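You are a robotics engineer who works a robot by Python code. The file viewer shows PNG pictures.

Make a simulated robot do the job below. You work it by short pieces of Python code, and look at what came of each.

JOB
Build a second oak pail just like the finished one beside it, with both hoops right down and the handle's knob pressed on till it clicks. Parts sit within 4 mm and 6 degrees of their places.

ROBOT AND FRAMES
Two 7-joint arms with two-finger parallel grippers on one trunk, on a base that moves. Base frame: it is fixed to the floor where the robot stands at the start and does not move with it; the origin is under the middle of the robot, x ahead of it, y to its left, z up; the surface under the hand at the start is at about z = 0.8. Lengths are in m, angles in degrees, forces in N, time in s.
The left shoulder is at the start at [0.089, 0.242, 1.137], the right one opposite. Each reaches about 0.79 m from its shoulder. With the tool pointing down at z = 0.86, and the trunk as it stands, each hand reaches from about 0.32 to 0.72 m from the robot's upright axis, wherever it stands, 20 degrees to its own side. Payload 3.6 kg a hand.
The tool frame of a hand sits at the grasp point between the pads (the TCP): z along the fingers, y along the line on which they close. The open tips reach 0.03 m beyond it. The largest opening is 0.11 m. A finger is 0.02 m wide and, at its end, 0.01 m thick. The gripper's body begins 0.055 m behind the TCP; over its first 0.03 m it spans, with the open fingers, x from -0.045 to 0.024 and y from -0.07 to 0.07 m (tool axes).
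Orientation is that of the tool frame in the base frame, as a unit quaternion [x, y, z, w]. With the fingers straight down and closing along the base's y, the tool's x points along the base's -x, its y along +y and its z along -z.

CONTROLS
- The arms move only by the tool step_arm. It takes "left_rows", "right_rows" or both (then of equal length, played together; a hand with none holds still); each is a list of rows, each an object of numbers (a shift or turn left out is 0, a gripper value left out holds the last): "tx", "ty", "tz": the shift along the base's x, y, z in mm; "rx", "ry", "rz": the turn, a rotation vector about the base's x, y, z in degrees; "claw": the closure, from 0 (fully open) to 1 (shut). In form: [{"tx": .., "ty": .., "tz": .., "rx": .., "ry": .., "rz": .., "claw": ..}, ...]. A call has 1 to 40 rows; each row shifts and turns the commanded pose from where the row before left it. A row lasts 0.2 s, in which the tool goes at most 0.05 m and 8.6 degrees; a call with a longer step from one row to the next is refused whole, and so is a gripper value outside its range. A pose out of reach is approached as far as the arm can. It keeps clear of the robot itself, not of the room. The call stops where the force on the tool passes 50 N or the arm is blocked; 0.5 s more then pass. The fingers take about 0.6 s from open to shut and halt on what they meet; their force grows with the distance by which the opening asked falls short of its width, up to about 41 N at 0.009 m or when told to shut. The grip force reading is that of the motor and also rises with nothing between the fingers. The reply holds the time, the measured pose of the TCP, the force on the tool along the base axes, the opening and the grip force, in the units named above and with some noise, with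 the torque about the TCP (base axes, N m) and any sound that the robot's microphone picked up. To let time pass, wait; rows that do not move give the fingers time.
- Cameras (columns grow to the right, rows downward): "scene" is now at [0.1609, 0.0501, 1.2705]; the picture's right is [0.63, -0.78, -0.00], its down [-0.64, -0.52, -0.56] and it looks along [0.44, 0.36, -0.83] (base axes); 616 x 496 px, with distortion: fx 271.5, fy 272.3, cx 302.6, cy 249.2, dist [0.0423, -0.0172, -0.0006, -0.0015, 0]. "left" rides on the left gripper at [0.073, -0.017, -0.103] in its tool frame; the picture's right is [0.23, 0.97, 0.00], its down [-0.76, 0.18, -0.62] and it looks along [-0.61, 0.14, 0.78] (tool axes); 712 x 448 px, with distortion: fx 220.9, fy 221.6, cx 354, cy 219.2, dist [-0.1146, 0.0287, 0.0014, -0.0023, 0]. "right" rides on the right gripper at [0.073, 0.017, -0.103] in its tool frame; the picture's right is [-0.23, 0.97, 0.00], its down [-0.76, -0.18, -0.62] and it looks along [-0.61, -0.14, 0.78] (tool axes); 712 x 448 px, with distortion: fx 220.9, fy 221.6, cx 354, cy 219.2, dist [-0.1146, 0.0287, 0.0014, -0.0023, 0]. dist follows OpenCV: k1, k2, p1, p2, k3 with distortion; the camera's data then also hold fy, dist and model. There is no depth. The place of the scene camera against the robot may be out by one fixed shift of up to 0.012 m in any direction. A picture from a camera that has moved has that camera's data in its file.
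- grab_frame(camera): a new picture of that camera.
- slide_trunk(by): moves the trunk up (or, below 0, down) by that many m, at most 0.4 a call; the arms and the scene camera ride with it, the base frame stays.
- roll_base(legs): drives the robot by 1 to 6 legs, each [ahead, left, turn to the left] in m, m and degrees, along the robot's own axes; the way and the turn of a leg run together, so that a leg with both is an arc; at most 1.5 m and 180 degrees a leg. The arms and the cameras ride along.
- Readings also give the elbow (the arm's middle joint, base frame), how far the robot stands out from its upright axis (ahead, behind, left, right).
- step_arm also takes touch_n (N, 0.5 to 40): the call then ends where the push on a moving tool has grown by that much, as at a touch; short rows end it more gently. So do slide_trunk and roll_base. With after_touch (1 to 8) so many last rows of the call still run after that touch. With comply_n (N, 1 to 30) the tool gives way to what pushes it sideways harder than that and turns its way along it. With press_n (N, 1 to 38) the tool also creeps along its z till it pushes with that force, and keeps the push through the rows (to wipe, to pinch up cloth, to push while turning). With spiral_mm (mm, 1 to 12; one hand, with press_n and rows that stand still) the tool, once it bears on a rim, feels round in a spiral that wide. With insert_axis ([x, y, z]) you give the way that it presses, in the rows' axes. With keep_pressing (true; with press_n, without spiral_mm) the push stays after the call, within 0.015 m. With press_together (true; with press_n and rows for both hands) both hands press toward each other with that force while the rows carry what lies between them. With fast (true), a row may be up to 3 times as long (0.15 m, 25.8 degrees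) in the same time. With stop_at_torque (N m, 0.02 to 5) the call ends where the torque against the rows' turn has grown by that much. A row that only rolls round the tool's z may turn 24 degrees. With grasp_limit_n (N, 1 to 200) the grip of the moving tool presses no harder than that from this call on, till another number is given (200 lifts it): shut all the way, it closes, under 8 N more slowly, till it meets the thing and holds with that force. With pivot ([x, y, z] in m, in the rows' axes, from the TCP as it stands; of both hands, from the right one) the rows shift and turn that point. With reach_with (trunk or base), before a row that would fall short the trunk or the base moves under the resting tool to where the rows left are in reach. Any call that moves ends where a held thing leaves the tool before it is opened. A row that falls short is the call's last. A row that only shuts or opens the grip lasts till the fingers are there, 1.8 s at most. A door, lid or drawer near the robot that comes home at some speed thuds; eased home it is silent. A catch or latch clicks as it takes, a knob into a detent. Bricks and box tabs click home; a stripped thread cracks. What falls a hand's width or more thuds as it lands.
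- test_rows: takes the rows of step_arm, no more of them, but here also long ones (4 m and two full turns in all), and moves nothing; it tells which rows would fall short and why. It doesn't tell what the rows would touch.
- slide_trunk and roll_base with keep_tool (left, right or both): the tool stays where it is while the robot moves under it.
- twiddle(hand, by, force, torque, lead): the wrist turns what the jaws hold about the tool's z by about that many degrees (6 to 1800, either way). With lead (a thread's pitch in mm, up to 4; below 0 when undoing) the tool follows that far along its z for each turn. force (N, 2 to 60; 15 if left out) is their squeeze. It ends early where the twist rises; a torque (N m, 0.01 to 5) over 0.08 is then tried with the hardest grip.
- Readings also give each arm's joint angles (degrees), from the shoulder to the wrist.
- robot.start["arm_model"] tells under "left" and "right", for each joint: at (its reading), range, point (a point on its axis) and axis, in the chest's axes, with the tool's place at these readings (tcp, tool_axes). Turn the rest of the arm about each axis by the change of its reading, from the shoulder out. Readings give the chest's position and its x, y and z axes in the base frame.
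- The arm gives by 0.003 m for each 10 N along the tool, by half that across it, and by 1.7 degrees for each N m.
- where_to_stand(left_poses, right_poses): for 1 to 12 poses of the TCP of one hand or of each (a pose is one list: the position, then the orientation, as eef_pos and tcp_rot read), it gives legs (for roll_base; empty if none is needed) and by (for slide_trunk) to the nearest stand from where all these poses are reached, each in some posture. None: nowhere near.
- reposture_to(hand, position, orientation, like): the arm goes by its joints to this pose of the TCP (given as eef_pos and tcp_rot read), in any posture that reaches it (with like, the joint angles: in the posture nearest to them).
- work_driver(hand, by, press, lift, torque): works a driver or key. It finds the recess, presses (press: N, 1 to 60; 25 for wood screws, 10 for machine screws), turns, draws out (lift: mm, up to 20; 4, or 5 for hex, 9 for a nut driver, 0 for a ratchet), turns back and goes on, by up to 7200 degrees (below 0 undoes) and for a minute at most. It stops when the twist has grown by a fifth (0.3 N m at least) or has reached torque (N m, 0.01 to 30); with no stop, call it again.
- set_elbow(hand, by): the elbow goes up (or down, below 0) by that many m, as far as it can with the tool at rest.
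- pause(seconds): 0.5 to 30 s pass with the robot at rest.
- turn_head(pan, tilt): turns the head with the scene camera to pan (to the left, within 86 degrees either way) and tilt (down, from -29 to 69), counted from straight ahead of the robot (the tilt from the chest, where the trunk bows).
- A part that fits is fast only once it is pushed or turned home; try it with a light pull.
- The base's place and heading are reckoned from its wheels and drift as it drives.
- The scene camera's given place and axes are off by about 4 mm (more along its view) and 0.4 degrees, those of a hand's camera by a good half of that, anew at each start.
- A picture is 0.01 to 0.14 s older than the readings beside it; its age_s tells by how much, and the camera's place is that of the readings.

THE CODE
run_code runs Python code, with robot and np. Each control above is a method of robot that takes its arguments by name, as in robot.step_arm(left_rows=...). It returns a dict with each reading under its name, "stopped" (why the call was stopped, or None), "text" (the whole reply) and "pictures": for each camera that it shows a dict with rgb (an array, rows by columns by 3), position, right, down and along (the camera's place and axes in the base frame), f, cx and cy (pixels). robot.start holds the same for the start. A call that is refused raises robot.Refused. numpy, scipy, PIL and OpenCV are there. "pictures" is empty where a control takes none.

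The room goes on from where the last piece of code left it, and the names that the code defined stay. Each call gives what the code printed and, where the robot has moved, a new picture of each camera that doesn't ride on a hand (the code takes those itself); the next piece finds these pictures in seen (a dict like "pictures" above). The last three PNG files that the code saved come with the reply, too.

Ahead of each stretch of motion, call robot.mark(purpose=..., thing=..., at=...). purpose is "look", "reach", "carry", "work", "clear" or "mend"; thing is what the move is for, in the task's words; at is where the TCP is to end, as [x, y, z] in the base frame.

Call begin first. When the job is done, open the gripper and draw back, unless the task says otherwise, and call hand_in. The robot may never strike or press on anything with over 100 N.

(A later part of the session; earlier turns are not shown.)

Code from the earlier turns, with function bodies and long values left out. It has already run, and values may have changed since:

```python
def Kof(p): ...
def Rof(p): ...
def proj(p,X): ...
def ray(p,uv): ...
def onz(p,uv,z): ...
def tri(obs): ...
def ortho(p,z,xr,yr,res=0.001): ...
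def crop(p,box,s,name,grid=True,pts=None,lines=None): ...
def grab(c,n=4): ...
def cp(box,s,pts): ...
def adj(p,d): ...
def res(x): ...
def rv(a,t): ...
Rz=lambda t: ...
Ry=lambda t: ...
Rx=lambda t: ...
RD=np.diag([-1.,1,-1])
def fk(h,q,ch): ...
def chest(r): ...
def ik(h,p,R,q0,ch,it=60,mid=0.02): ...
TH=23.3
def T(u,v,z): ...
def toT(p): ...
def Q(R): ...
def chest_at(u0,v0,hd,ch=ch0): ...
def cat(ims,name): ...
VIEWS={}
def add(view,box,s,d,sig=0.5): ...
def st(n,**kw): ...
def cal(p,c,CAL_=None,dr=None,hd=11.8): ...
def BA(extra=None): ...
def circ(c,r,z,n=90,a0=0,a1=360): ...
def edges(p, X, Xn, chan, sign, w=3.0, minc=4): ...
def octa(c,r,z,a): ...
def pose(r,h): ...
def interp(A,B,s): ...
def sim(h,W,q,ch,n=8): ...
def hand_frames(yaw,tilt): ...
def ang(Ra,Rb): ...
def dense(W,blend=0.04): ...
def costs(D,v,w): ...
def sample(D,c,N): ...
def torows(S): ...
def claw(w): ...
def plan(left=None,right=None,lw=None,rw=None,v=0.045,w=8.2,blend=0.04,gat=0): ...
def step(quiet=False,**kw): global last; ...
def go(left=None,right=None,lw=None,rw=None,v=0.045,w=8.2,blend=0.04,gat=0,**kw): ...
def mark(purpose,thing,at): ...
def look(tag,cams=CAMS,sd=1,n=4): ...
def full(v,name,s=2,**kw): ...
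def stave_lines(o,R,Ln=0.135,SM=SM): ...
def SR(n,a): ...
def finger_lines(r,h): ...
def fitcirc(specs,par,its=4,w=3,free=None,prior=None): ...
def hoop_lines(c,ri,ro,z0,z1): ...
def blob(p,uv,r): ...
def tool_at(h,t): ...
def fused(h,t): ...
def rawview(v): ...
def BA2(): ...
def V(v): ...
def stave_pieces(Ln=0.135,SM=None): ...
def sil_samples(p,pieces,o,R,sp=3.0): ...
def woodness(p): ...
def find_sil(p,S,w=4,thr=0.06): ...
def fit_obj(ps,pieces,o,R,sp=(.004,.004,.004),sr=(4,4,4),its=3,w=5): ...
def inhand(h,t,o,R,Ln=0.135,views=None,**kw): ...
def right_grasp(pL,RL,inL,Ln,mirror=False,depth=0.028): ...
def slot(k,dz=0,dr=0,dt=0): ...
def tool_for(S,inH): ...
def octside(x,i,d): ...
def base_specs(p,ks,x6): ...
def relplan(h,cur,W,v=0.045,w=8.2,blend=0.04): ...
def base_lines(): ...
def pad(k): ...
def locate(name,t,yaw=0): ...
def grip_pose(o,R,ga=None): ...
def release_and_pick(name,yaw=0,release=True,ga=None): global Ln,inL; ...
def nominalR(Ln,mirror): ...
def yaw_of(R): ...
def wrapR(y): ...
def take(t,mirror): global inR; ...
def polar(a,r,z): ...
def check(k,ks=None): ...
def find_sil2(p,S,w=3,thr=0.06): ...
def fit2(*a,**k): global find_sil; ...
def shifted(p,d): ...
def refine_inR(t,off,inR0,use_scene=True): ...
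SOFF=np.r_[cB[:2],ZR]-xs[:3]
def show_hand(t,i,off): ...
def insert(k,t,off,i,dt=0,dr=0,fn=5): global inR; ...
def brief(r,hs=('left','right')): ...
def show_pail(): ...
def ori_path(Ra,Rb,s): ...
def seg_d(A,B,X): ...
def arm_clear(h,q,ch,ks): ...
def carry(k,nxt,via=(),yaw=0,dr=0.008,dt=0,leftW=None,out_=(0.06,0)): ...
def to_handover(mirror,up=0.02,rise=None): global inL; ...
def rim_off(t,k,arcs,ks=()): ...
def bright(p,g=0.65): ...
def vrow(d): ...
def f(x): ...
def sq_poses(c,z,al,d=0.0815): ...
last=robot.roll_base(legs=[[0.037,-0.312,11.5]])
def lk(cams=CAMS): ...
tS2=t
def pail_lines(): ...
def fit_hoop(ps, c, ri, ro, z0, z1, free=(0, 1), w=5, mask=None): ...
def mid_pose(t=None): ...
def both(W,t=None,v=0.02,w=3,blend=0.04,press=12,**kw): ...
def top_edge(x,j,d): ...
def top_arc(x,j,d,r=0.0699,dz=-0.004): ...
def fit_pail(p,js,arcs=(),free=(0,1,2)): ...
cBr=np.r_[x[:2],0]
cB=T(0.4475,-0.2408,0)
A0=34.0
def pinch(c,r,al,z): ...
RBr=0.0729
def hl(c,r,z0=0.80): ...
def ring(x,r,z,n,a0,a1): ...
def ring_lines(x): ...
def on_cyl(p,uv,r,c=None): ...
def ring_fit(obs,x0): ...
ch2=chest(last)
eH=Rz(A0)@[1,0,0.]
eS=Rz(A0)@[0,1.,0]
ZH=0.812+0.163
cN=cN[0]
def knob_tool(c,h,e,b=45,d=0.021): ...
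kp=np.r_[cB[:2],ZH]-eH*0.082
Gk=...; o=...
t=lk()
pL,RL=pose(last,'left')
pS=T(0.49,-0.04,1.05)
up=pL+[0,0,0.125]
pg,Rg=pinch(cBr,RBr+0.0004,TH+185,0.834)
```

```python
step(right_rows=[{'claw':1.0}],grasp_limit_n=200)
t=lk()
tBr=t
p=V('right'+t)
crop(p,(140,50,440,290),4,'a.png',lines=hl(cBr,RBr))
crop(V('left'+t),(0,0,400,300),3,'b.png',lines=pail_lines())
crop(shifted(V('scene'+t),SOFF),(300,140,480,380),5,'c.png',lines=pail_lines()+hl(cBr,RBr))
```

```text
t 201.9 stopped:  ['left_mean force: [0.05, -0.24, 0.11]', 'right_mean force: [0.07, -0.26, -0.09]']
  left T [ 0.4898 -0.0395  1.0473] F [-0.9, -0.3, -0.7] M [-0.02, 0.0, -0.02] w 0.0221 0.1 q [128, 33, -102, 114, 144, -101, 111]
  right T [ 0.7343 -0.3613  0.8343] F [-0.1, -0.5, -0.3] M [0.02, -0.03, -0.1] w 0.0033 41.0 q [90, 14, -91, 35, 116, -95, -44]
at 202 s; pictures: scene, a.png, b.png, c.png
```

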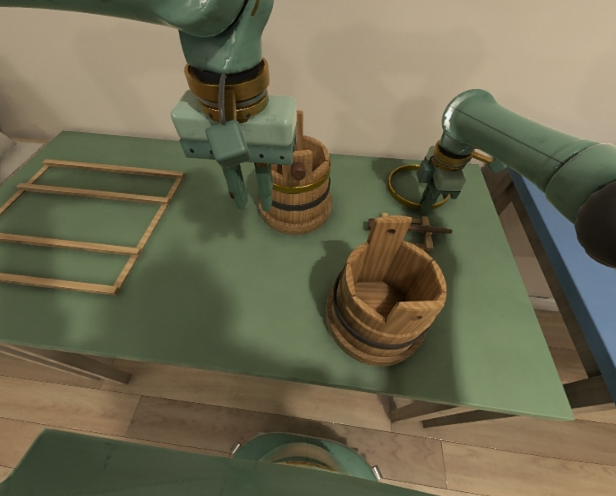

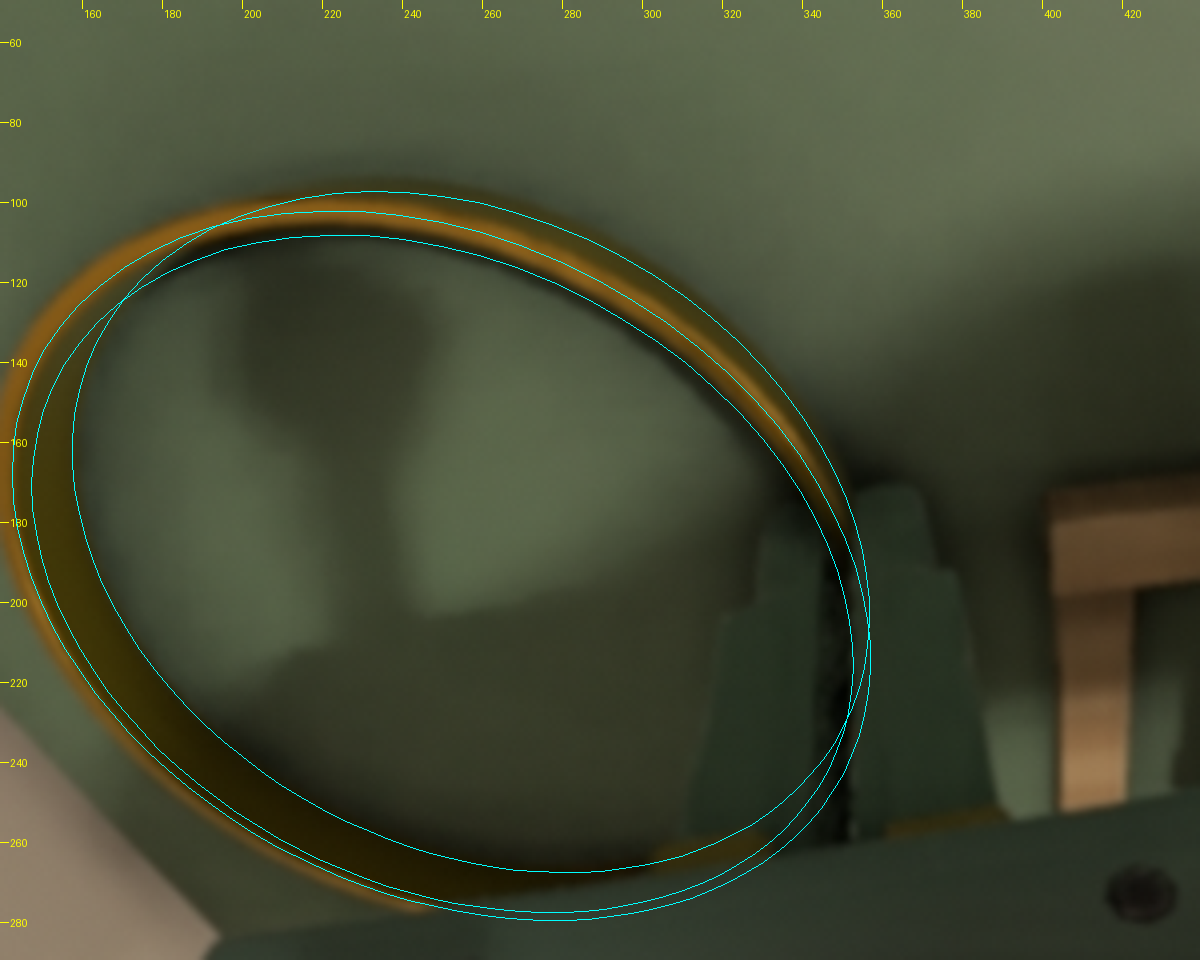

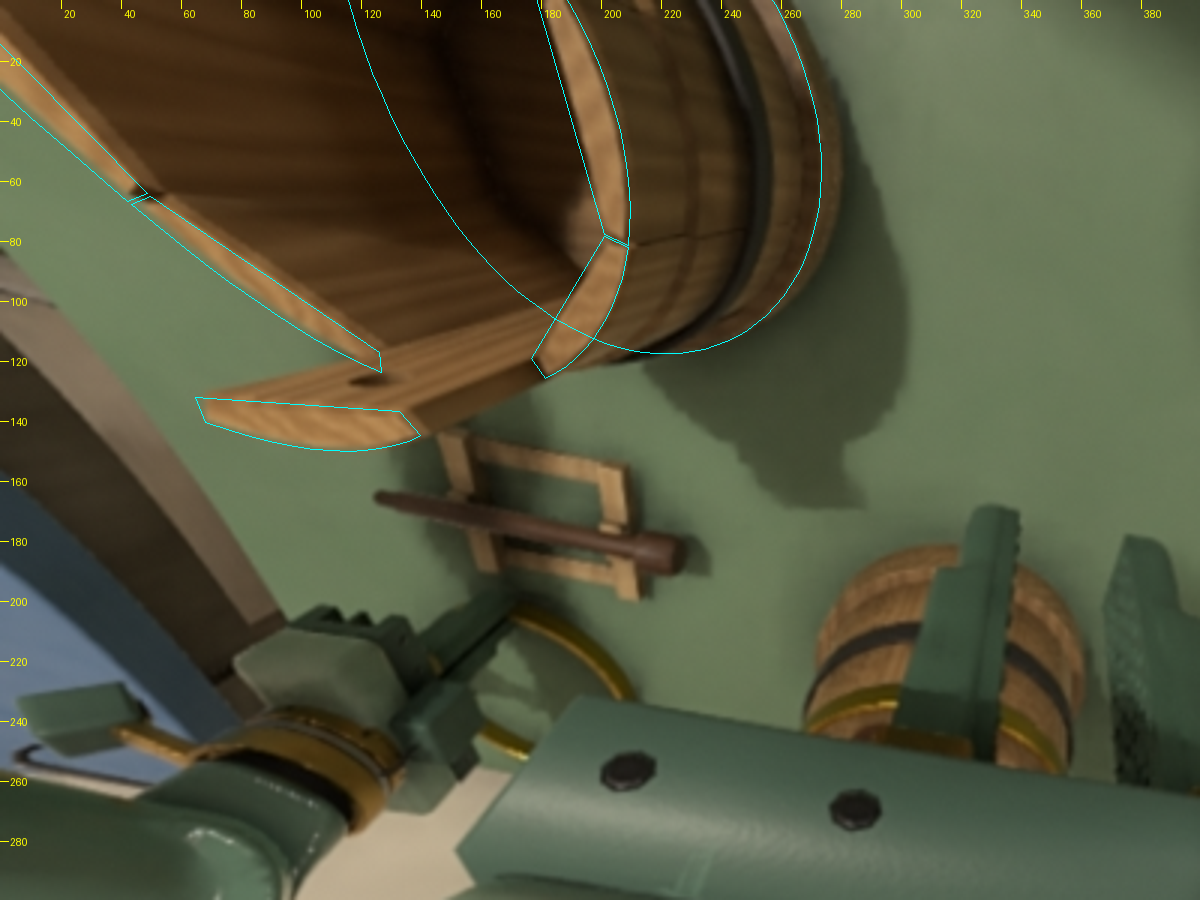

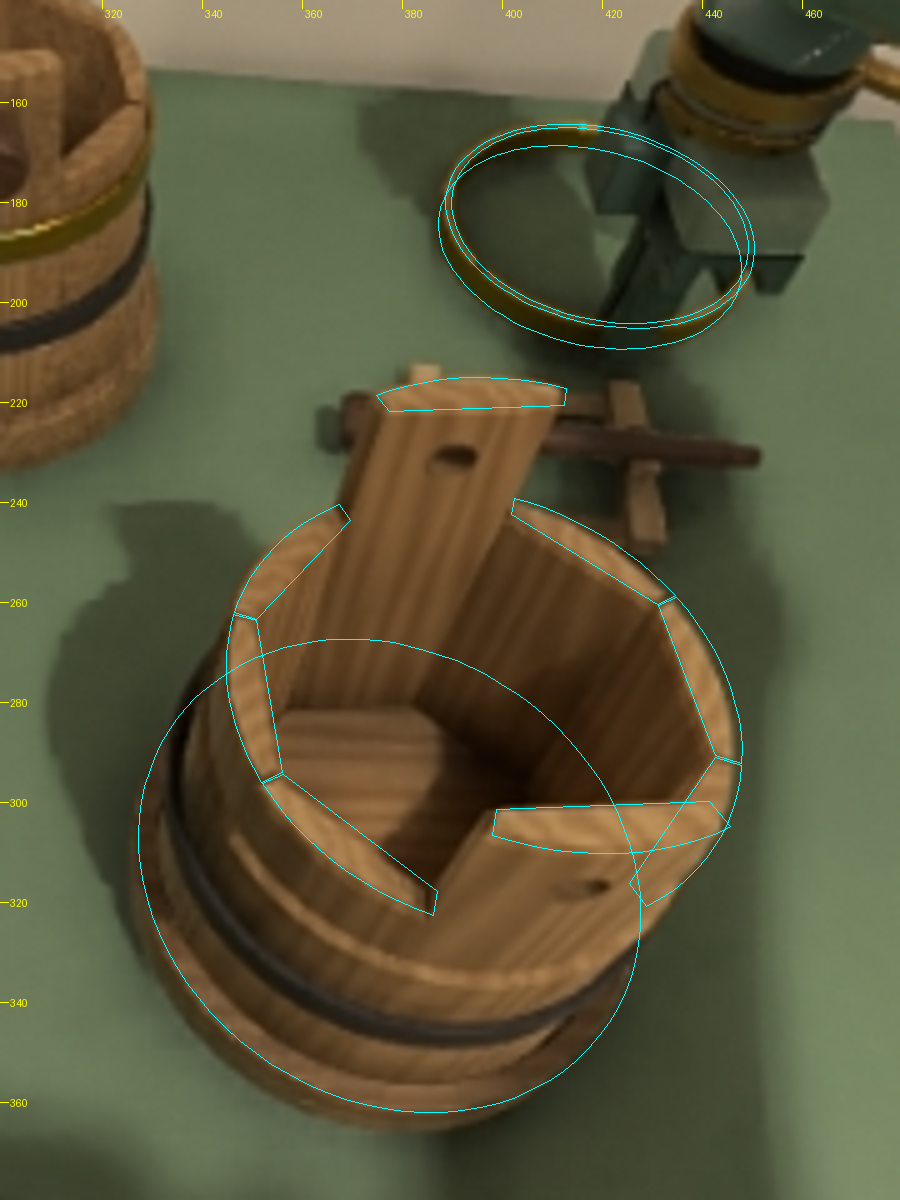

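```python
RBr2=0.0735
pA,RA=pose(last,'right')
pE,RE=pinch(cB,RBr2,A0+270,1.043)
Rm=interp((pA,RA),(pE,RE),0.55)[1]
W=[(pA+[0,0,0.06],RA),(T(0.65,-0.345,1.052),Rm),(pE+[0,0,0.008],RE),(pE,RE)]
print(sim('right',[(pA,RA)]+W,last['right_joint angles'],chest(last)))
k=plan(right=W,v=0.024,w=6,blend=0.04); print(len(k['right_rows']))
print(robot.test_rows(**k)['text'][:300])
mark('carry','upper hoop',pE)
step(**k)
t=lk(); tH1=t
pp,RR=pose(last,'right'); cH=pp-RR[:,1]*RBr2
xH=np.r_[cH[:2],pp[2]-0.034,0,0,RBr2-0.0015]
print(toT(cH))
crop(V('right'+t),(120,40,440,290),4,'a.png',lines=ring_lines(xH)+pail_lines())
crop(V('left'+t),(0,0,320,240),4,'b.png',lines=pail_lines()+ring_lines(xH))
crop(shifted(V('scene'+t),SOFF),(310,170,490,380),5,'c.png',lines=pail_lines()+ring_lines(xH))
```

```text
[([93, 16, -80, 41, 113, -108, -36], np.float64(0.0), 33, [0.46, -0.45, 1.1]), ([107, 31, -80, 76, 140, -131, -54], np.float64(0.0), 24, [0.44, -0.53, 1.17]), ([116, 45, -86, 124, 147, -119, -70], np.float64(0.0), 17, [0.39, -0.59, 1.2]), ([120, 45, -92, 125, 144, -112, -74], np.float64(0.0), 17, [0.38, -0.59, 1.21])]
21
every row is in reach
t 206.6 stopped:  []
  left T [ 0.4899 -0.0393  1.0472] F [-0.3, -0.1, -0.6] M [-0.01, 0.02, 0.0] w 0.0221 0.1 q [128, 33, -102, 114, 144, -101, 111]
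  right T [ 0.4614 -0.312   1.0437] F [-0.4, 0.5, -1.4] M [-0.13, -0.11, -0.02] w 0.0033 41.4 q [109, 44, -80, 124, 148, -125, -64]
[ 0.4481 -0.2397  1.0435]
at 207 s; pictures: scene, a.png, b.png, c.png
```

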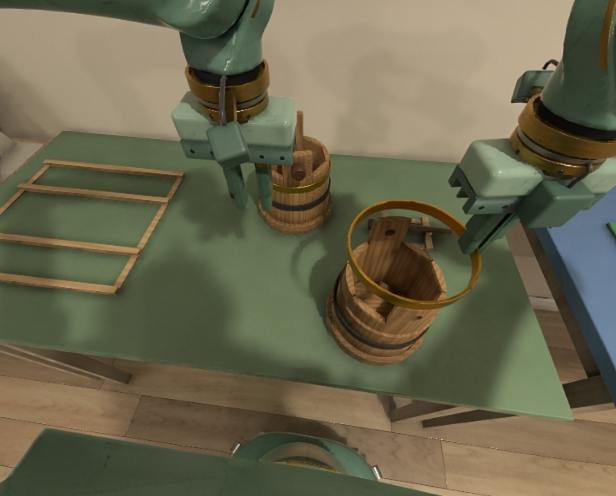

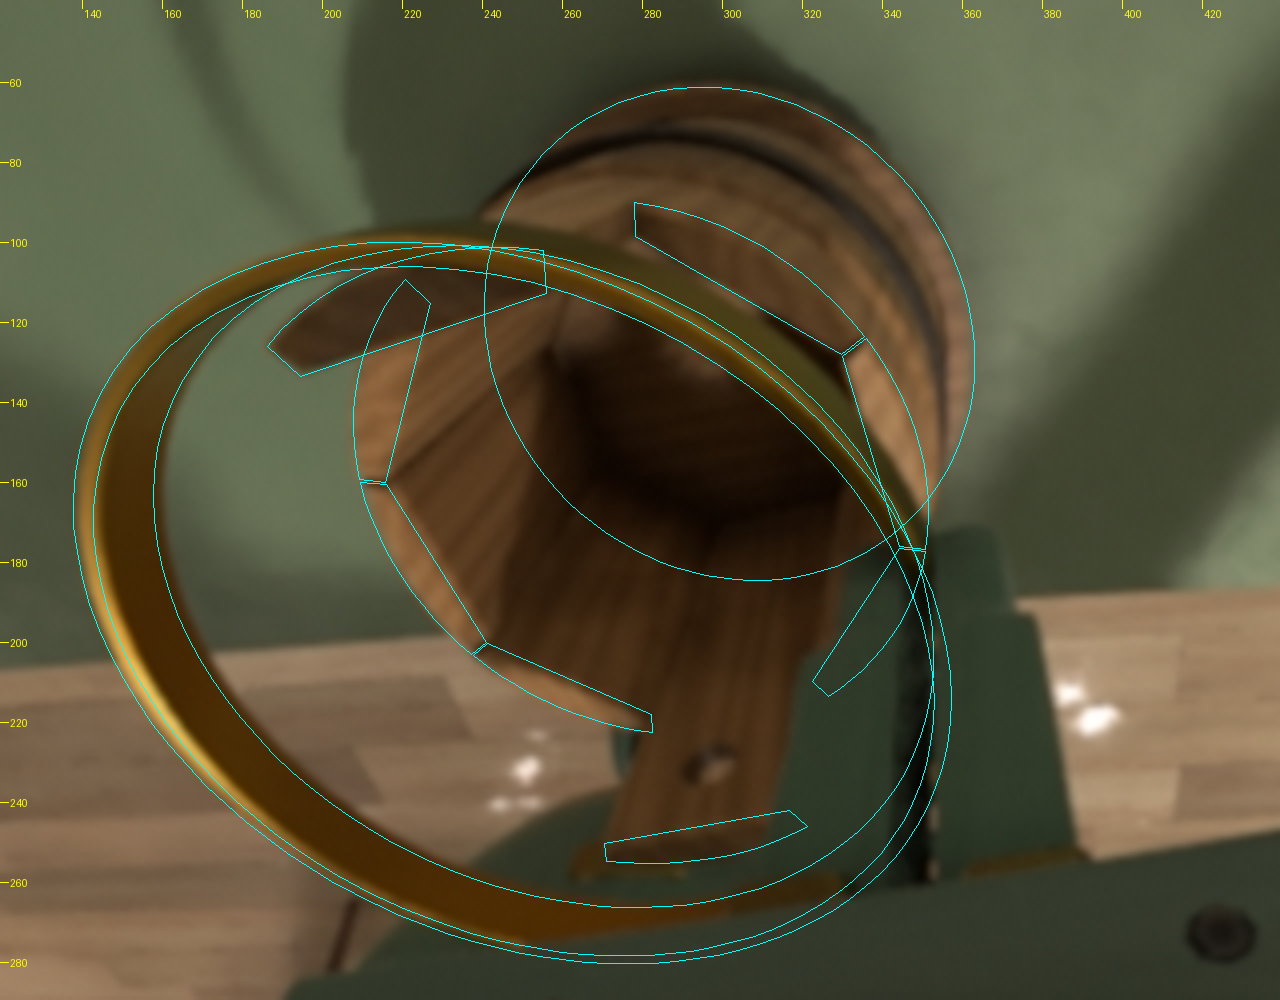

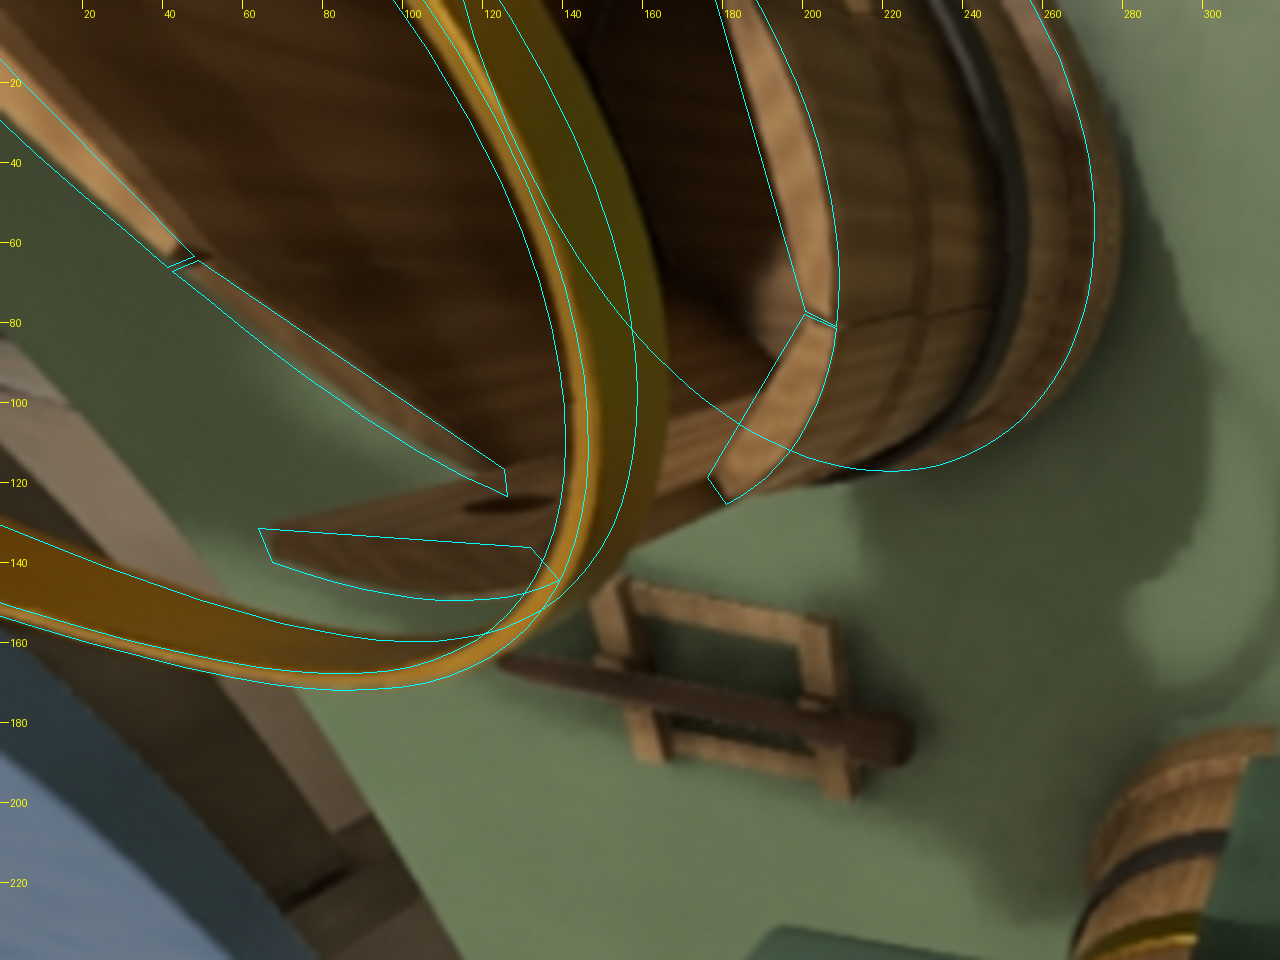

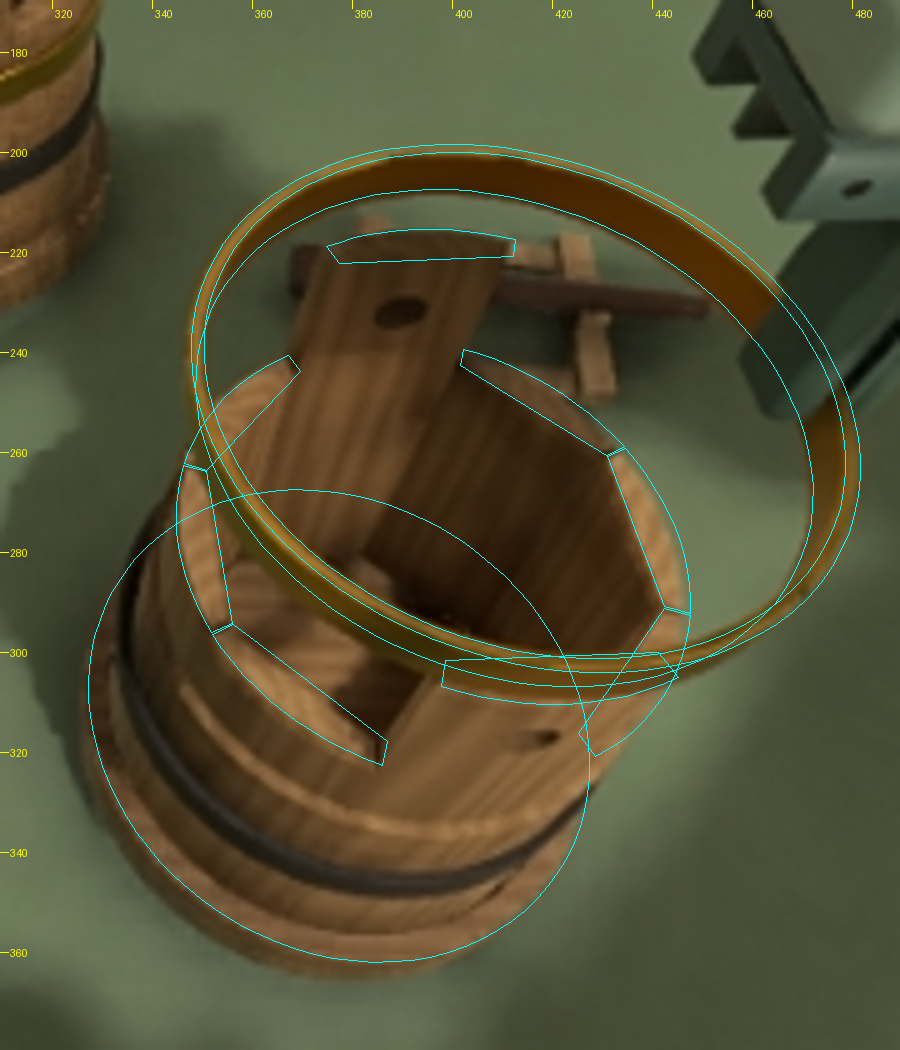

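```python
p=V('right'+tH1)
xp=fit_pail(p,[1,2,3,6,7],arcs=[(-80,10)],free=(0,1))
xp=fit_pail(p,[1,2,3,6],arcs=[(-80,10)],free=(0,1,3))
pl=V('left'+tH1)
xl=fit_pail(pl,[1,2,6],free=(0,1))
ps=shifted(V('scene'+tH1),SOFF)
xs=fit_pail(ps,[1,2,3,5,6],free=(0,1))
```

```text
[ 0.4478 -0.2411  0.    ] [34.  0.] 0.81 77
[ 0.448  -0.2416  0.    ] [34.     0.001] 0.87 68
[ 0.4486 -0.24    0.    ] [34.  0.] 0.3 25
[ 0.4459 -0.2401  0.    ] [34.  0.] 0.4 48
at 207 s; pictures: none, as the robot has not moved
```

```python
def brass_fit(p,x0,arcs,free,w=4):
    # arcs: (k0,k1,'in'/'out',z) silhouettes of the brass hoop; brass has little blue
    S=[]
    for k0,k1,side,z in arcs:
        dr=0.003 if side=='out' else 0
        S.append((p,lambda x,d,k0=k0,k1=k1,dr=dr,z=z:ring(x,x[5]+dr+d,z,max(6,int(14*(k1-k0))),A0+45*k0,A0+45*k1),[0,0,1],1 if side=='out' else -1))
    x,m,n=fitcirc(S,x0,free=list(free),w=w); print(toT(x[:3]).round(4),np.degrees(x[3:5]).round(2),x[5].round(4),round(m,2),n); return x
aR=[(0.9,3.4,'in',0),(0.6,2.2,'out',0.014),(2.5,3.0,'out',0.014),(-0.2,0.1,'out',0),(0.45,0.6,'in',0.014)]
xr=brass_fit(p,xH,aR,(0,1)); xr2=brass_fit(p,xH,aR,(0,1,5)); xr3=brass_fit(p,xH,aR,(0,1,2))
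aS=[(-1.4,1.4,'in',0),(-1.4,1.8,'out',0.014),(4.8,5.7,'in',0),(4.9,5.7,'out',0.014)]
xs_=brass_fit(ps,xH,aS,(0,1)); xs2=brass_fit(ps,xH,aS,(0,1,5))
crop(p,(120,40,440,290),4,'a.png',lines=ring_lines(xr)+[ring(xr,xr[5]+.003,0,90,0,360)]+pail_lines())
```

```text
[ 0.449  -0.2427  1.0097] [0. 0.] 0.072 0.86 74
[ 0.4492 -0.2423  1.0097] [0. 0.] 0.0717 0.7 74
[ 0.4481 -0.2395  1.0069] [0. 0.] 0.072 0.75 74
[ 0.4457 -0.2383  1.0097] [0. 0.] 0.072 0.65 106
[ 0.4474 -0.24    1.0097] [0. 0.] 0.0705 0.5 106
at 207 s; pictures: a.png
```

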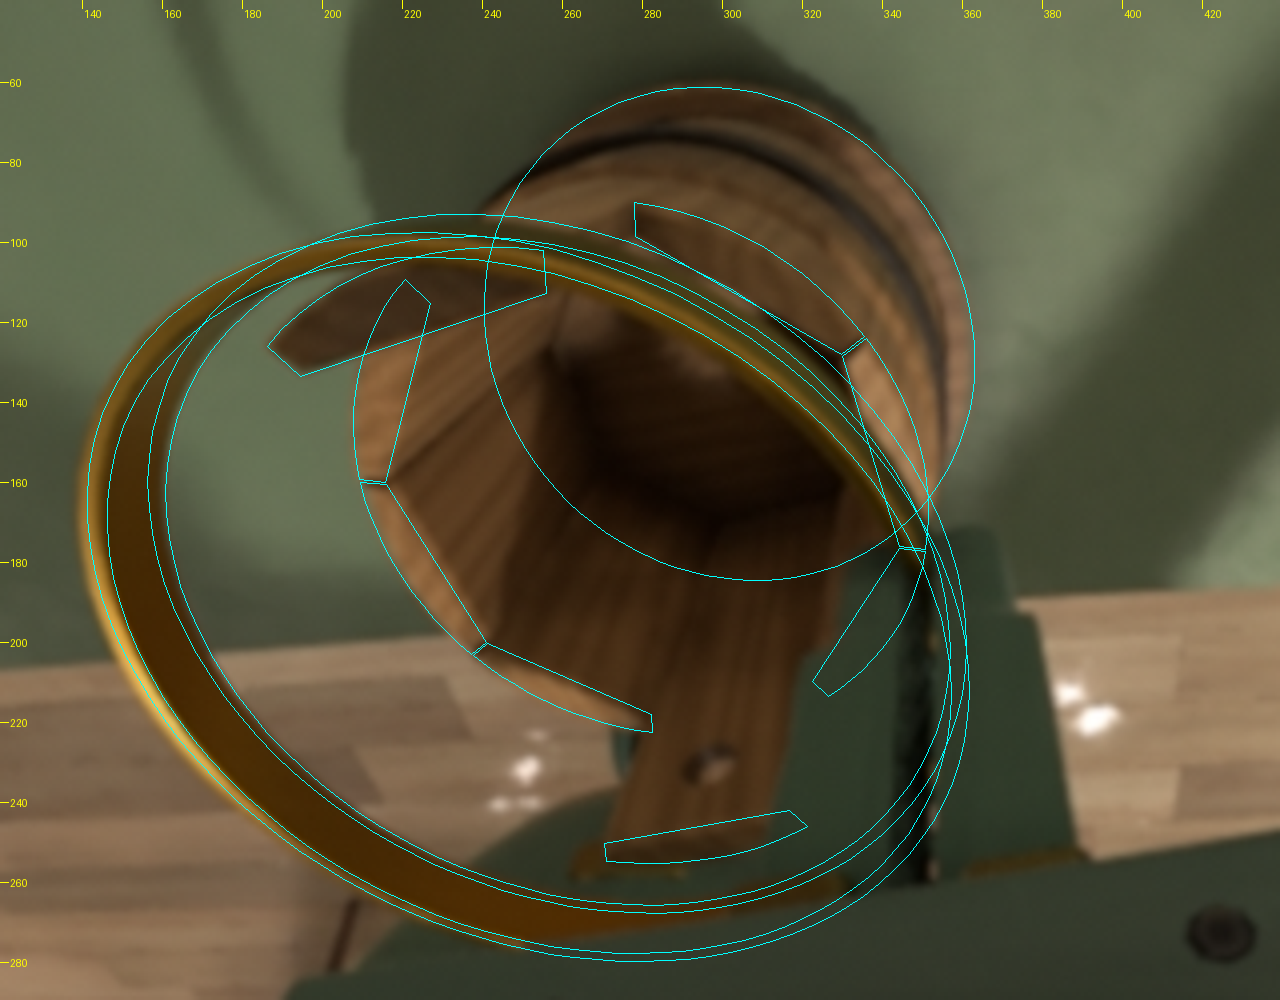

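```python
d=T(-1.0,-1.0,0)
rows=[vrow(d+[0,0,-3])]+[vrow([0,0,-3])]*2+[vrow([0,0,-2.5])]*3+[vrow([0,0,-5])]*7+[vrow([0,0,-4]),vrow([0,0,-3]),vrow([0,0,-2]),vrow([0,0,-1.5]),vrow([0,0,-1.5])]
print(sum(r['tz'] for r in rows))
mark('carry','upper hoop',np.r_[pE[:2],0.9795])
step(right_rows=rows,touch_n=3.5)
t=lk(); tH2=t
pp,RR=pose(last,'right'); cH=pp-RR[:,1]*RBr2
xH=np.r_[cH[:2],pp[2]-0.034,0,0,RBr2-0.0015]
print(toT(cH))
crop(V('right'+t),(120,40,440,290),4,'a.png')
crop(V('left'+t),(0,0,320,240),4,'b.png')
crop(shifted(V('scene'+t),SOFF),(310,170,490,380),5,'c.png')
```

```text
-63.5
t 210.7 stopped:  []
  left T [ 0.4898 -0.0395  1.0473] F [-0.1, -0.3, 0.2] M [-0.02, 0.01, -0.02] w 0.0221 0.0 q [128, 33, -102, 114, 144, -101, 111]
  right T [ 0.4603 -0.3136  0.9792] F [0.3, 0.0, -0.7] M [-0.12, -0.06, 0.01] w 0.0033 41.4 q [98, 45, -80, 128, 135, -121, -66]
[ 0.4471 -0.2413  0.979 ]
at 211 s; pictures: scene, a.png, b.png, c.png
```

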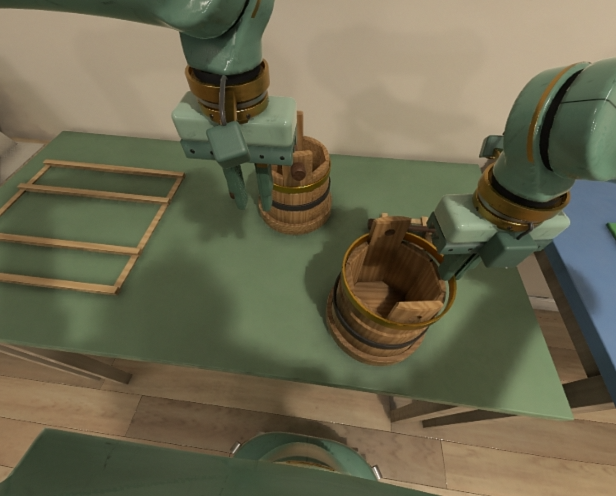

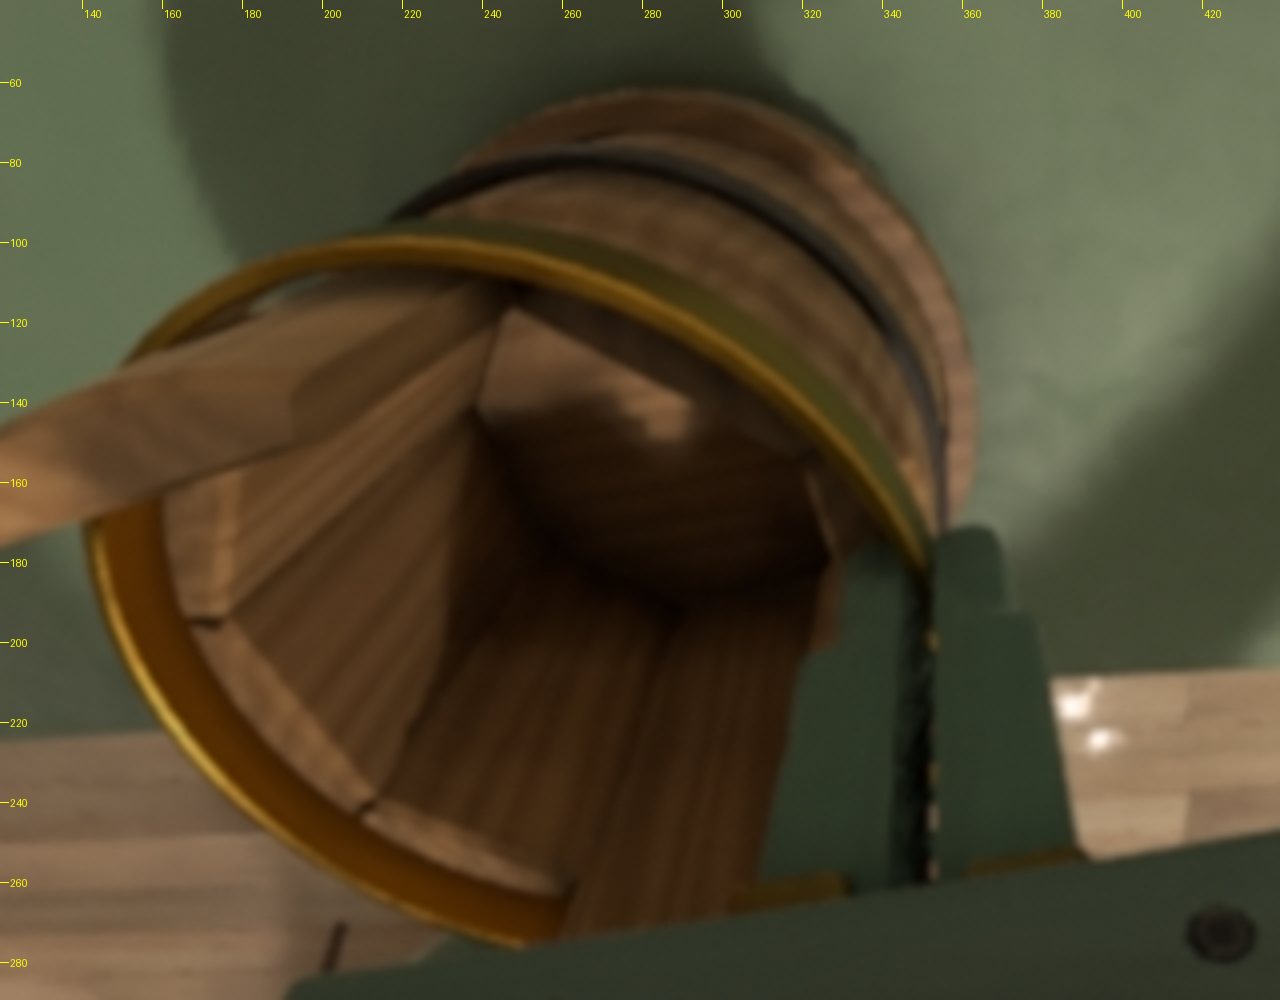

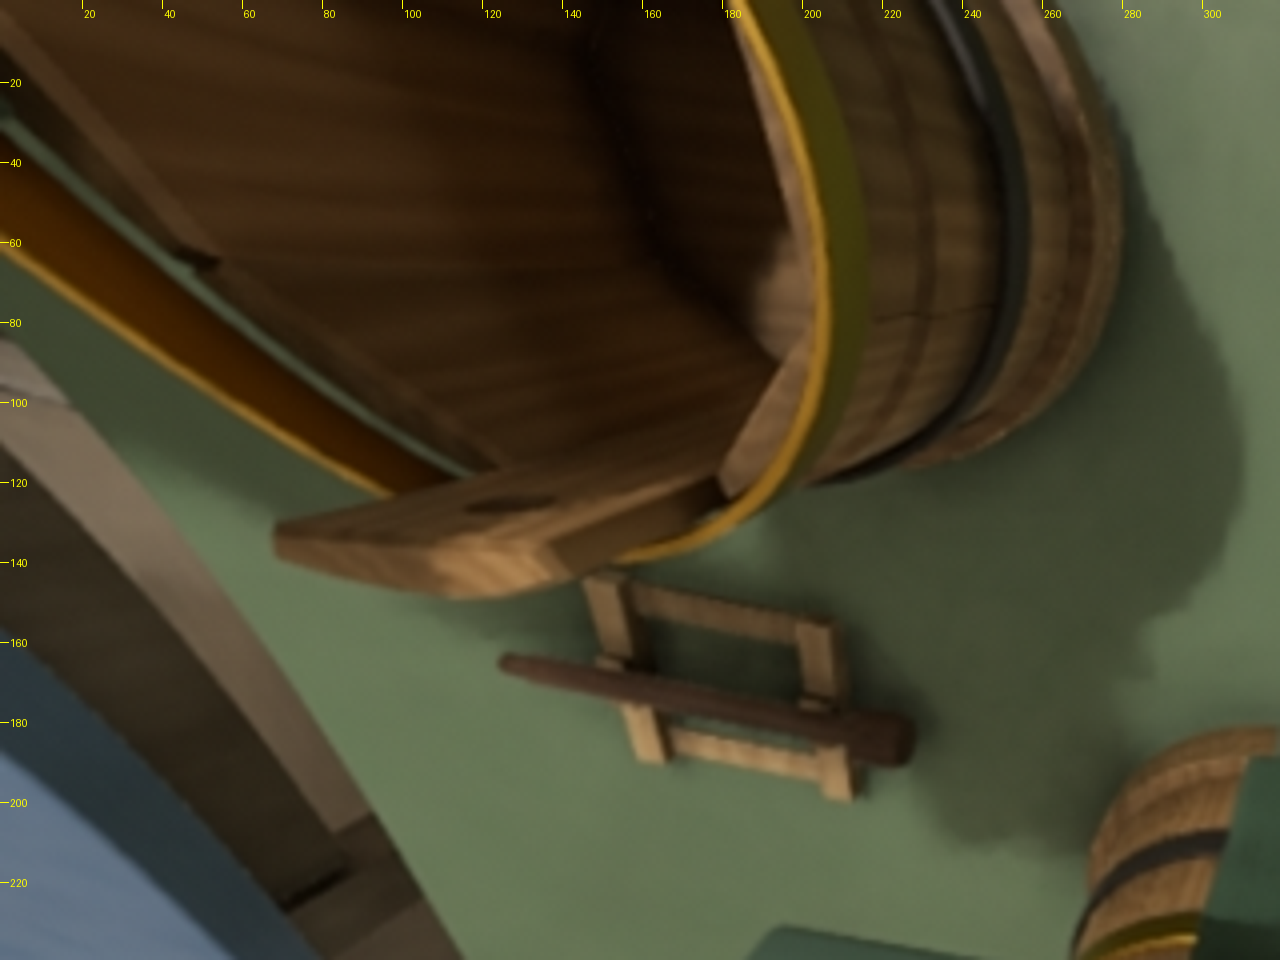

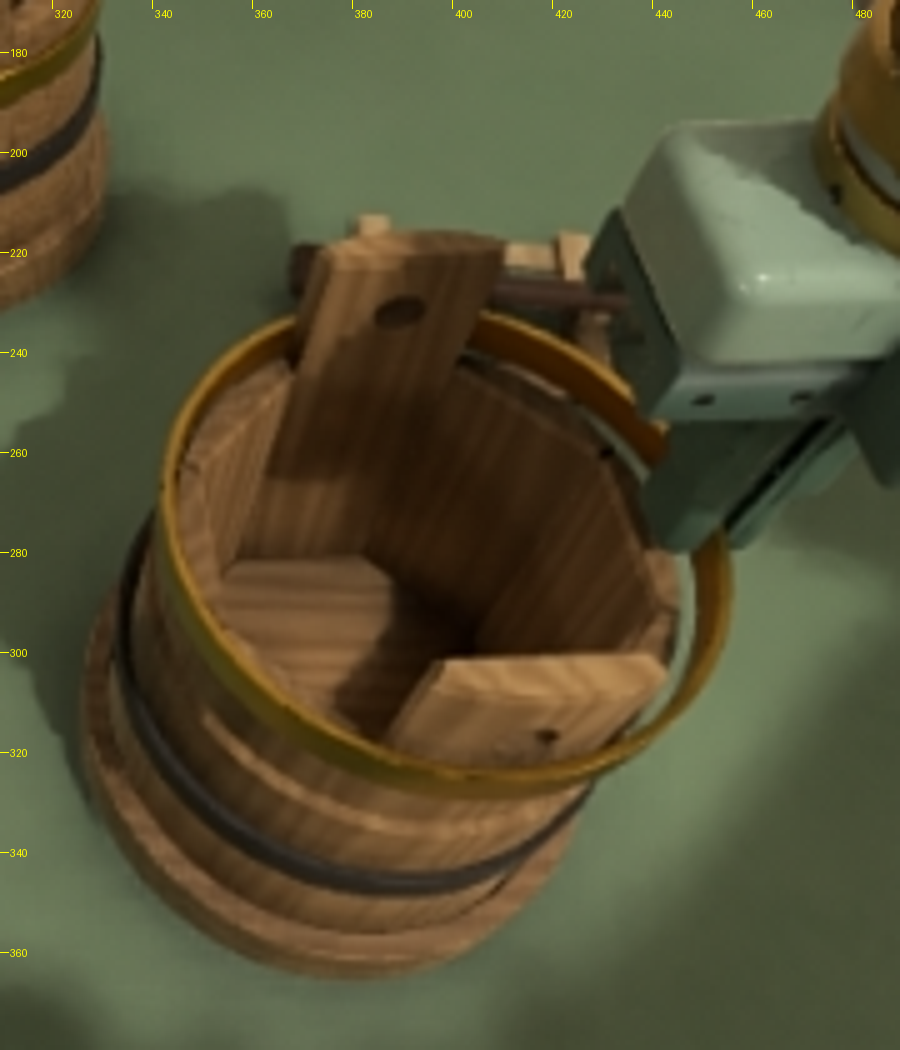

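```python
mark('clear','upper hoop',pose(last,'right')[0])
step(right_rows=[{'claw':claw(0.022)}])
t=lk(); tH3=t
xSeat=np.r_[cB[:2],0.913,0,0,0.072]
L=[ring(xSeat,0.075,0.014,90,0,360),ring(xSeat,0.075,0,90,0,360)]
crop(V('right'+t),(120,40,440,290),4,'a.png',lines=L)
crop(V('left'+t),(0,0,320,240),4,'b.png',lines=L)
crop(shifted(V('scene'+t),SOFF),(310,170,490,380),5,'c.png',lines=L)
```

```text
t 211.2 stopped:  ['left_mean force: [0.38, 0.27, 0.31]', 'right_mean force: [0.07, -0.01, -0.72]']
  left T [ 0.4897 -0.0394  1.0473] F [0.6, 0.2, -0.7] M [0.04, 0.0, -0.01] w 0.0221 0.1 q [128, 33, -102, 114, 143, -101, 111]
  right T [ 0.4609 -0.3129  0.9796] F [0.6, -0.2, 0.1] M [0.01, 0.0, 0.01] w 0.0222 0.0 q [98, 45, -80, 128, 135, -121, -66]
at 211 s; pictures: scene, a.png, b.png, c.png
```

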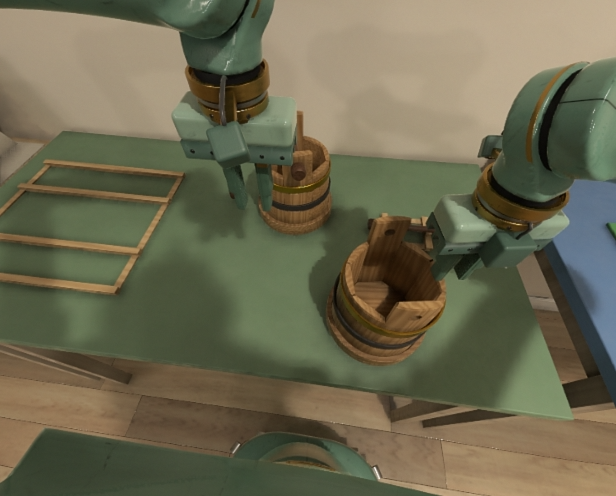

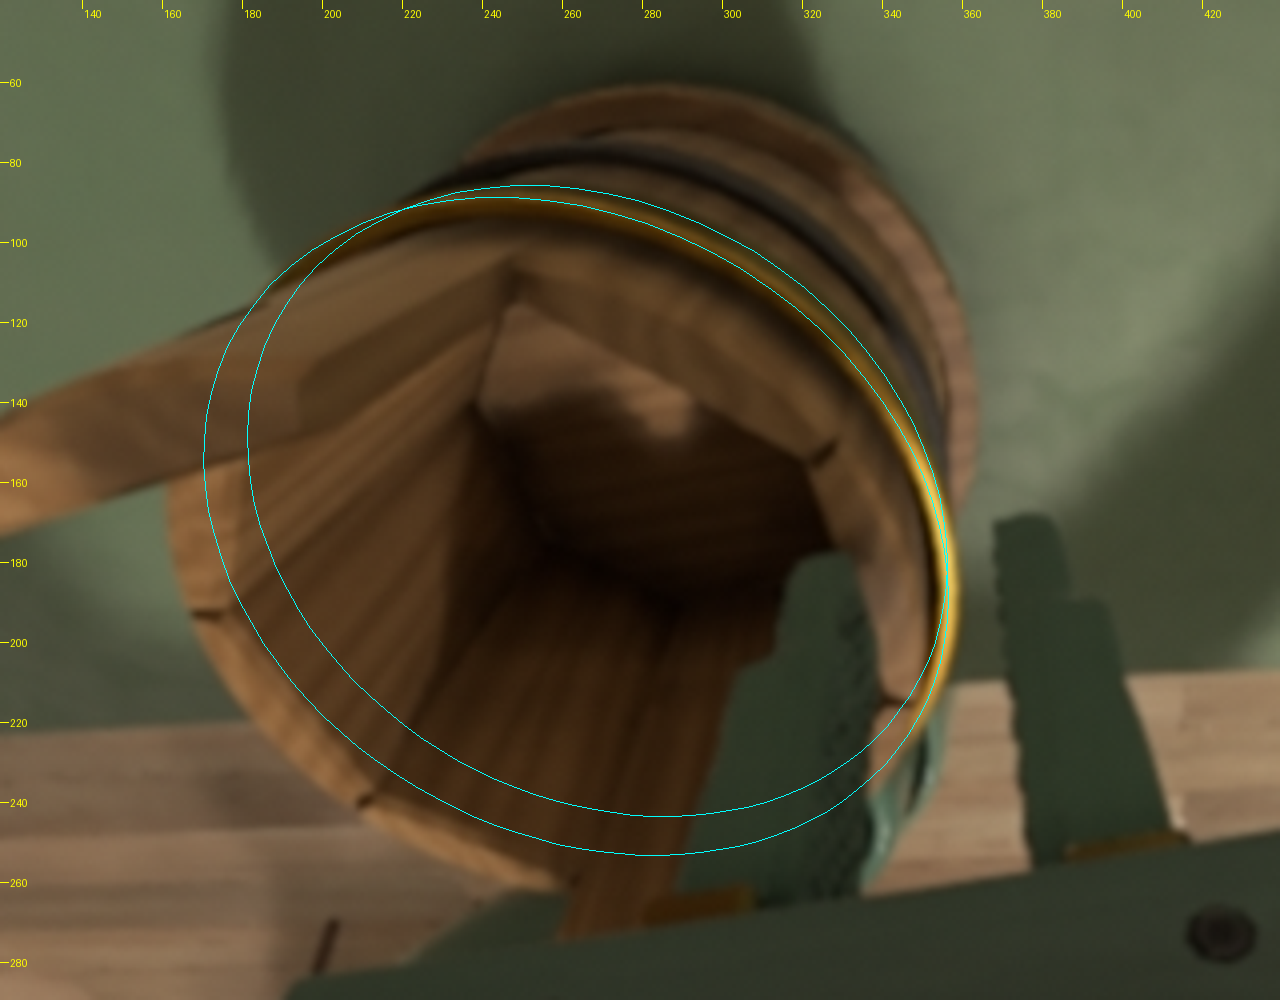

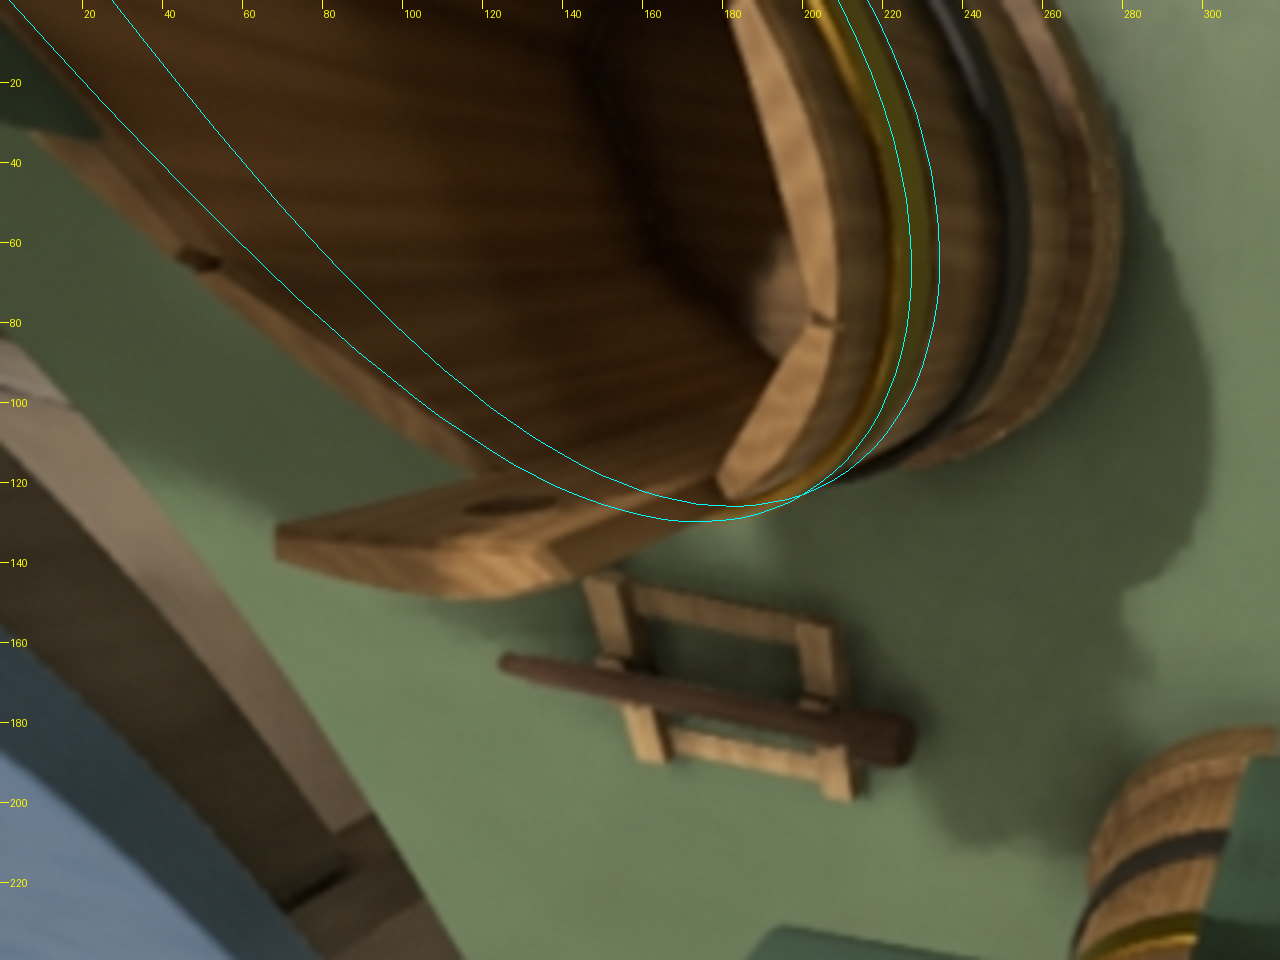

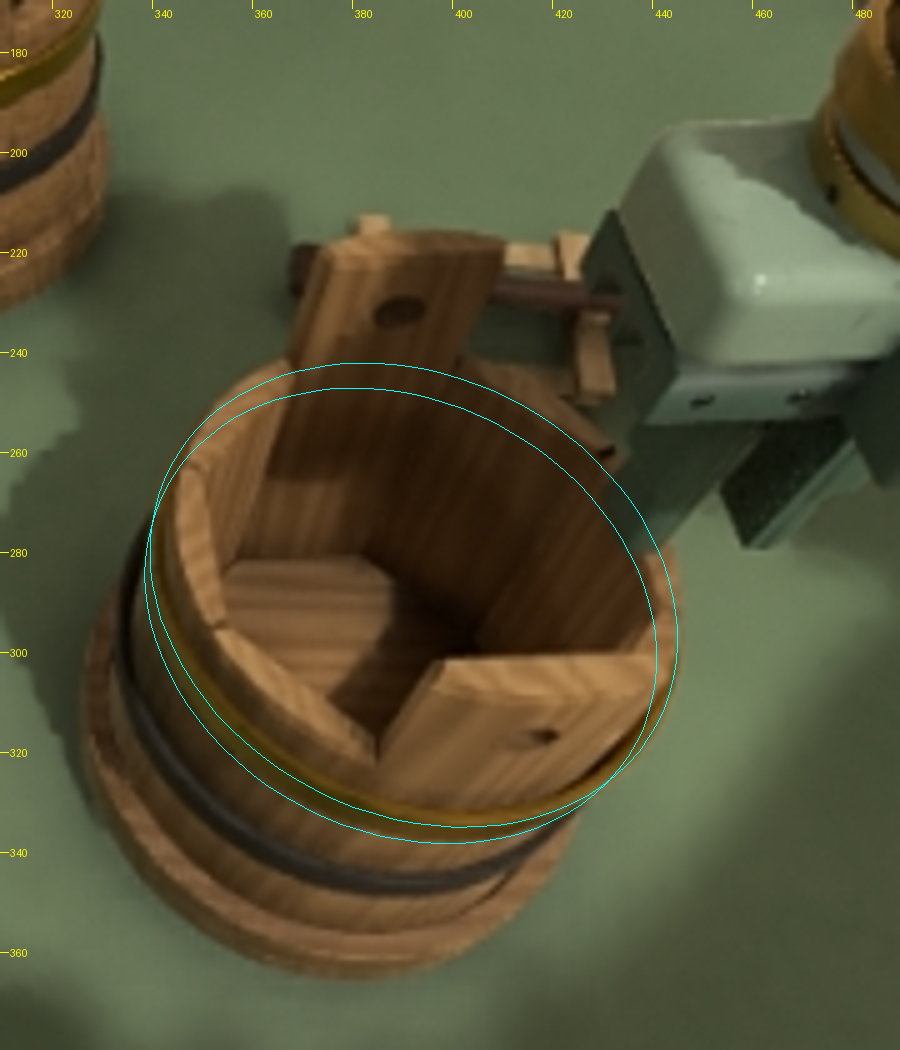

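```python
t=lk(); tH4=t
a=crop(bright(V('left'+tBr)),(170,0,270,135),6,'x.png'); b=crop(bright(V('left'+t)),(170,0,270,135),6,'x.png'); cat([a,b],'a.png')
a=crop(bright(V('scene'+tBr)),(325,255,450,365),6,'x.png'); b=crop(bright(V('scene'+t)),(325,255,450,365),6,'x.png'); cat([a,b],'b.png')
crop(bright(V('right'+t)),(170,60,380,240),6,'c.png')
```

```text
at 211 s; pictures: x.png, b.png, c.png
```

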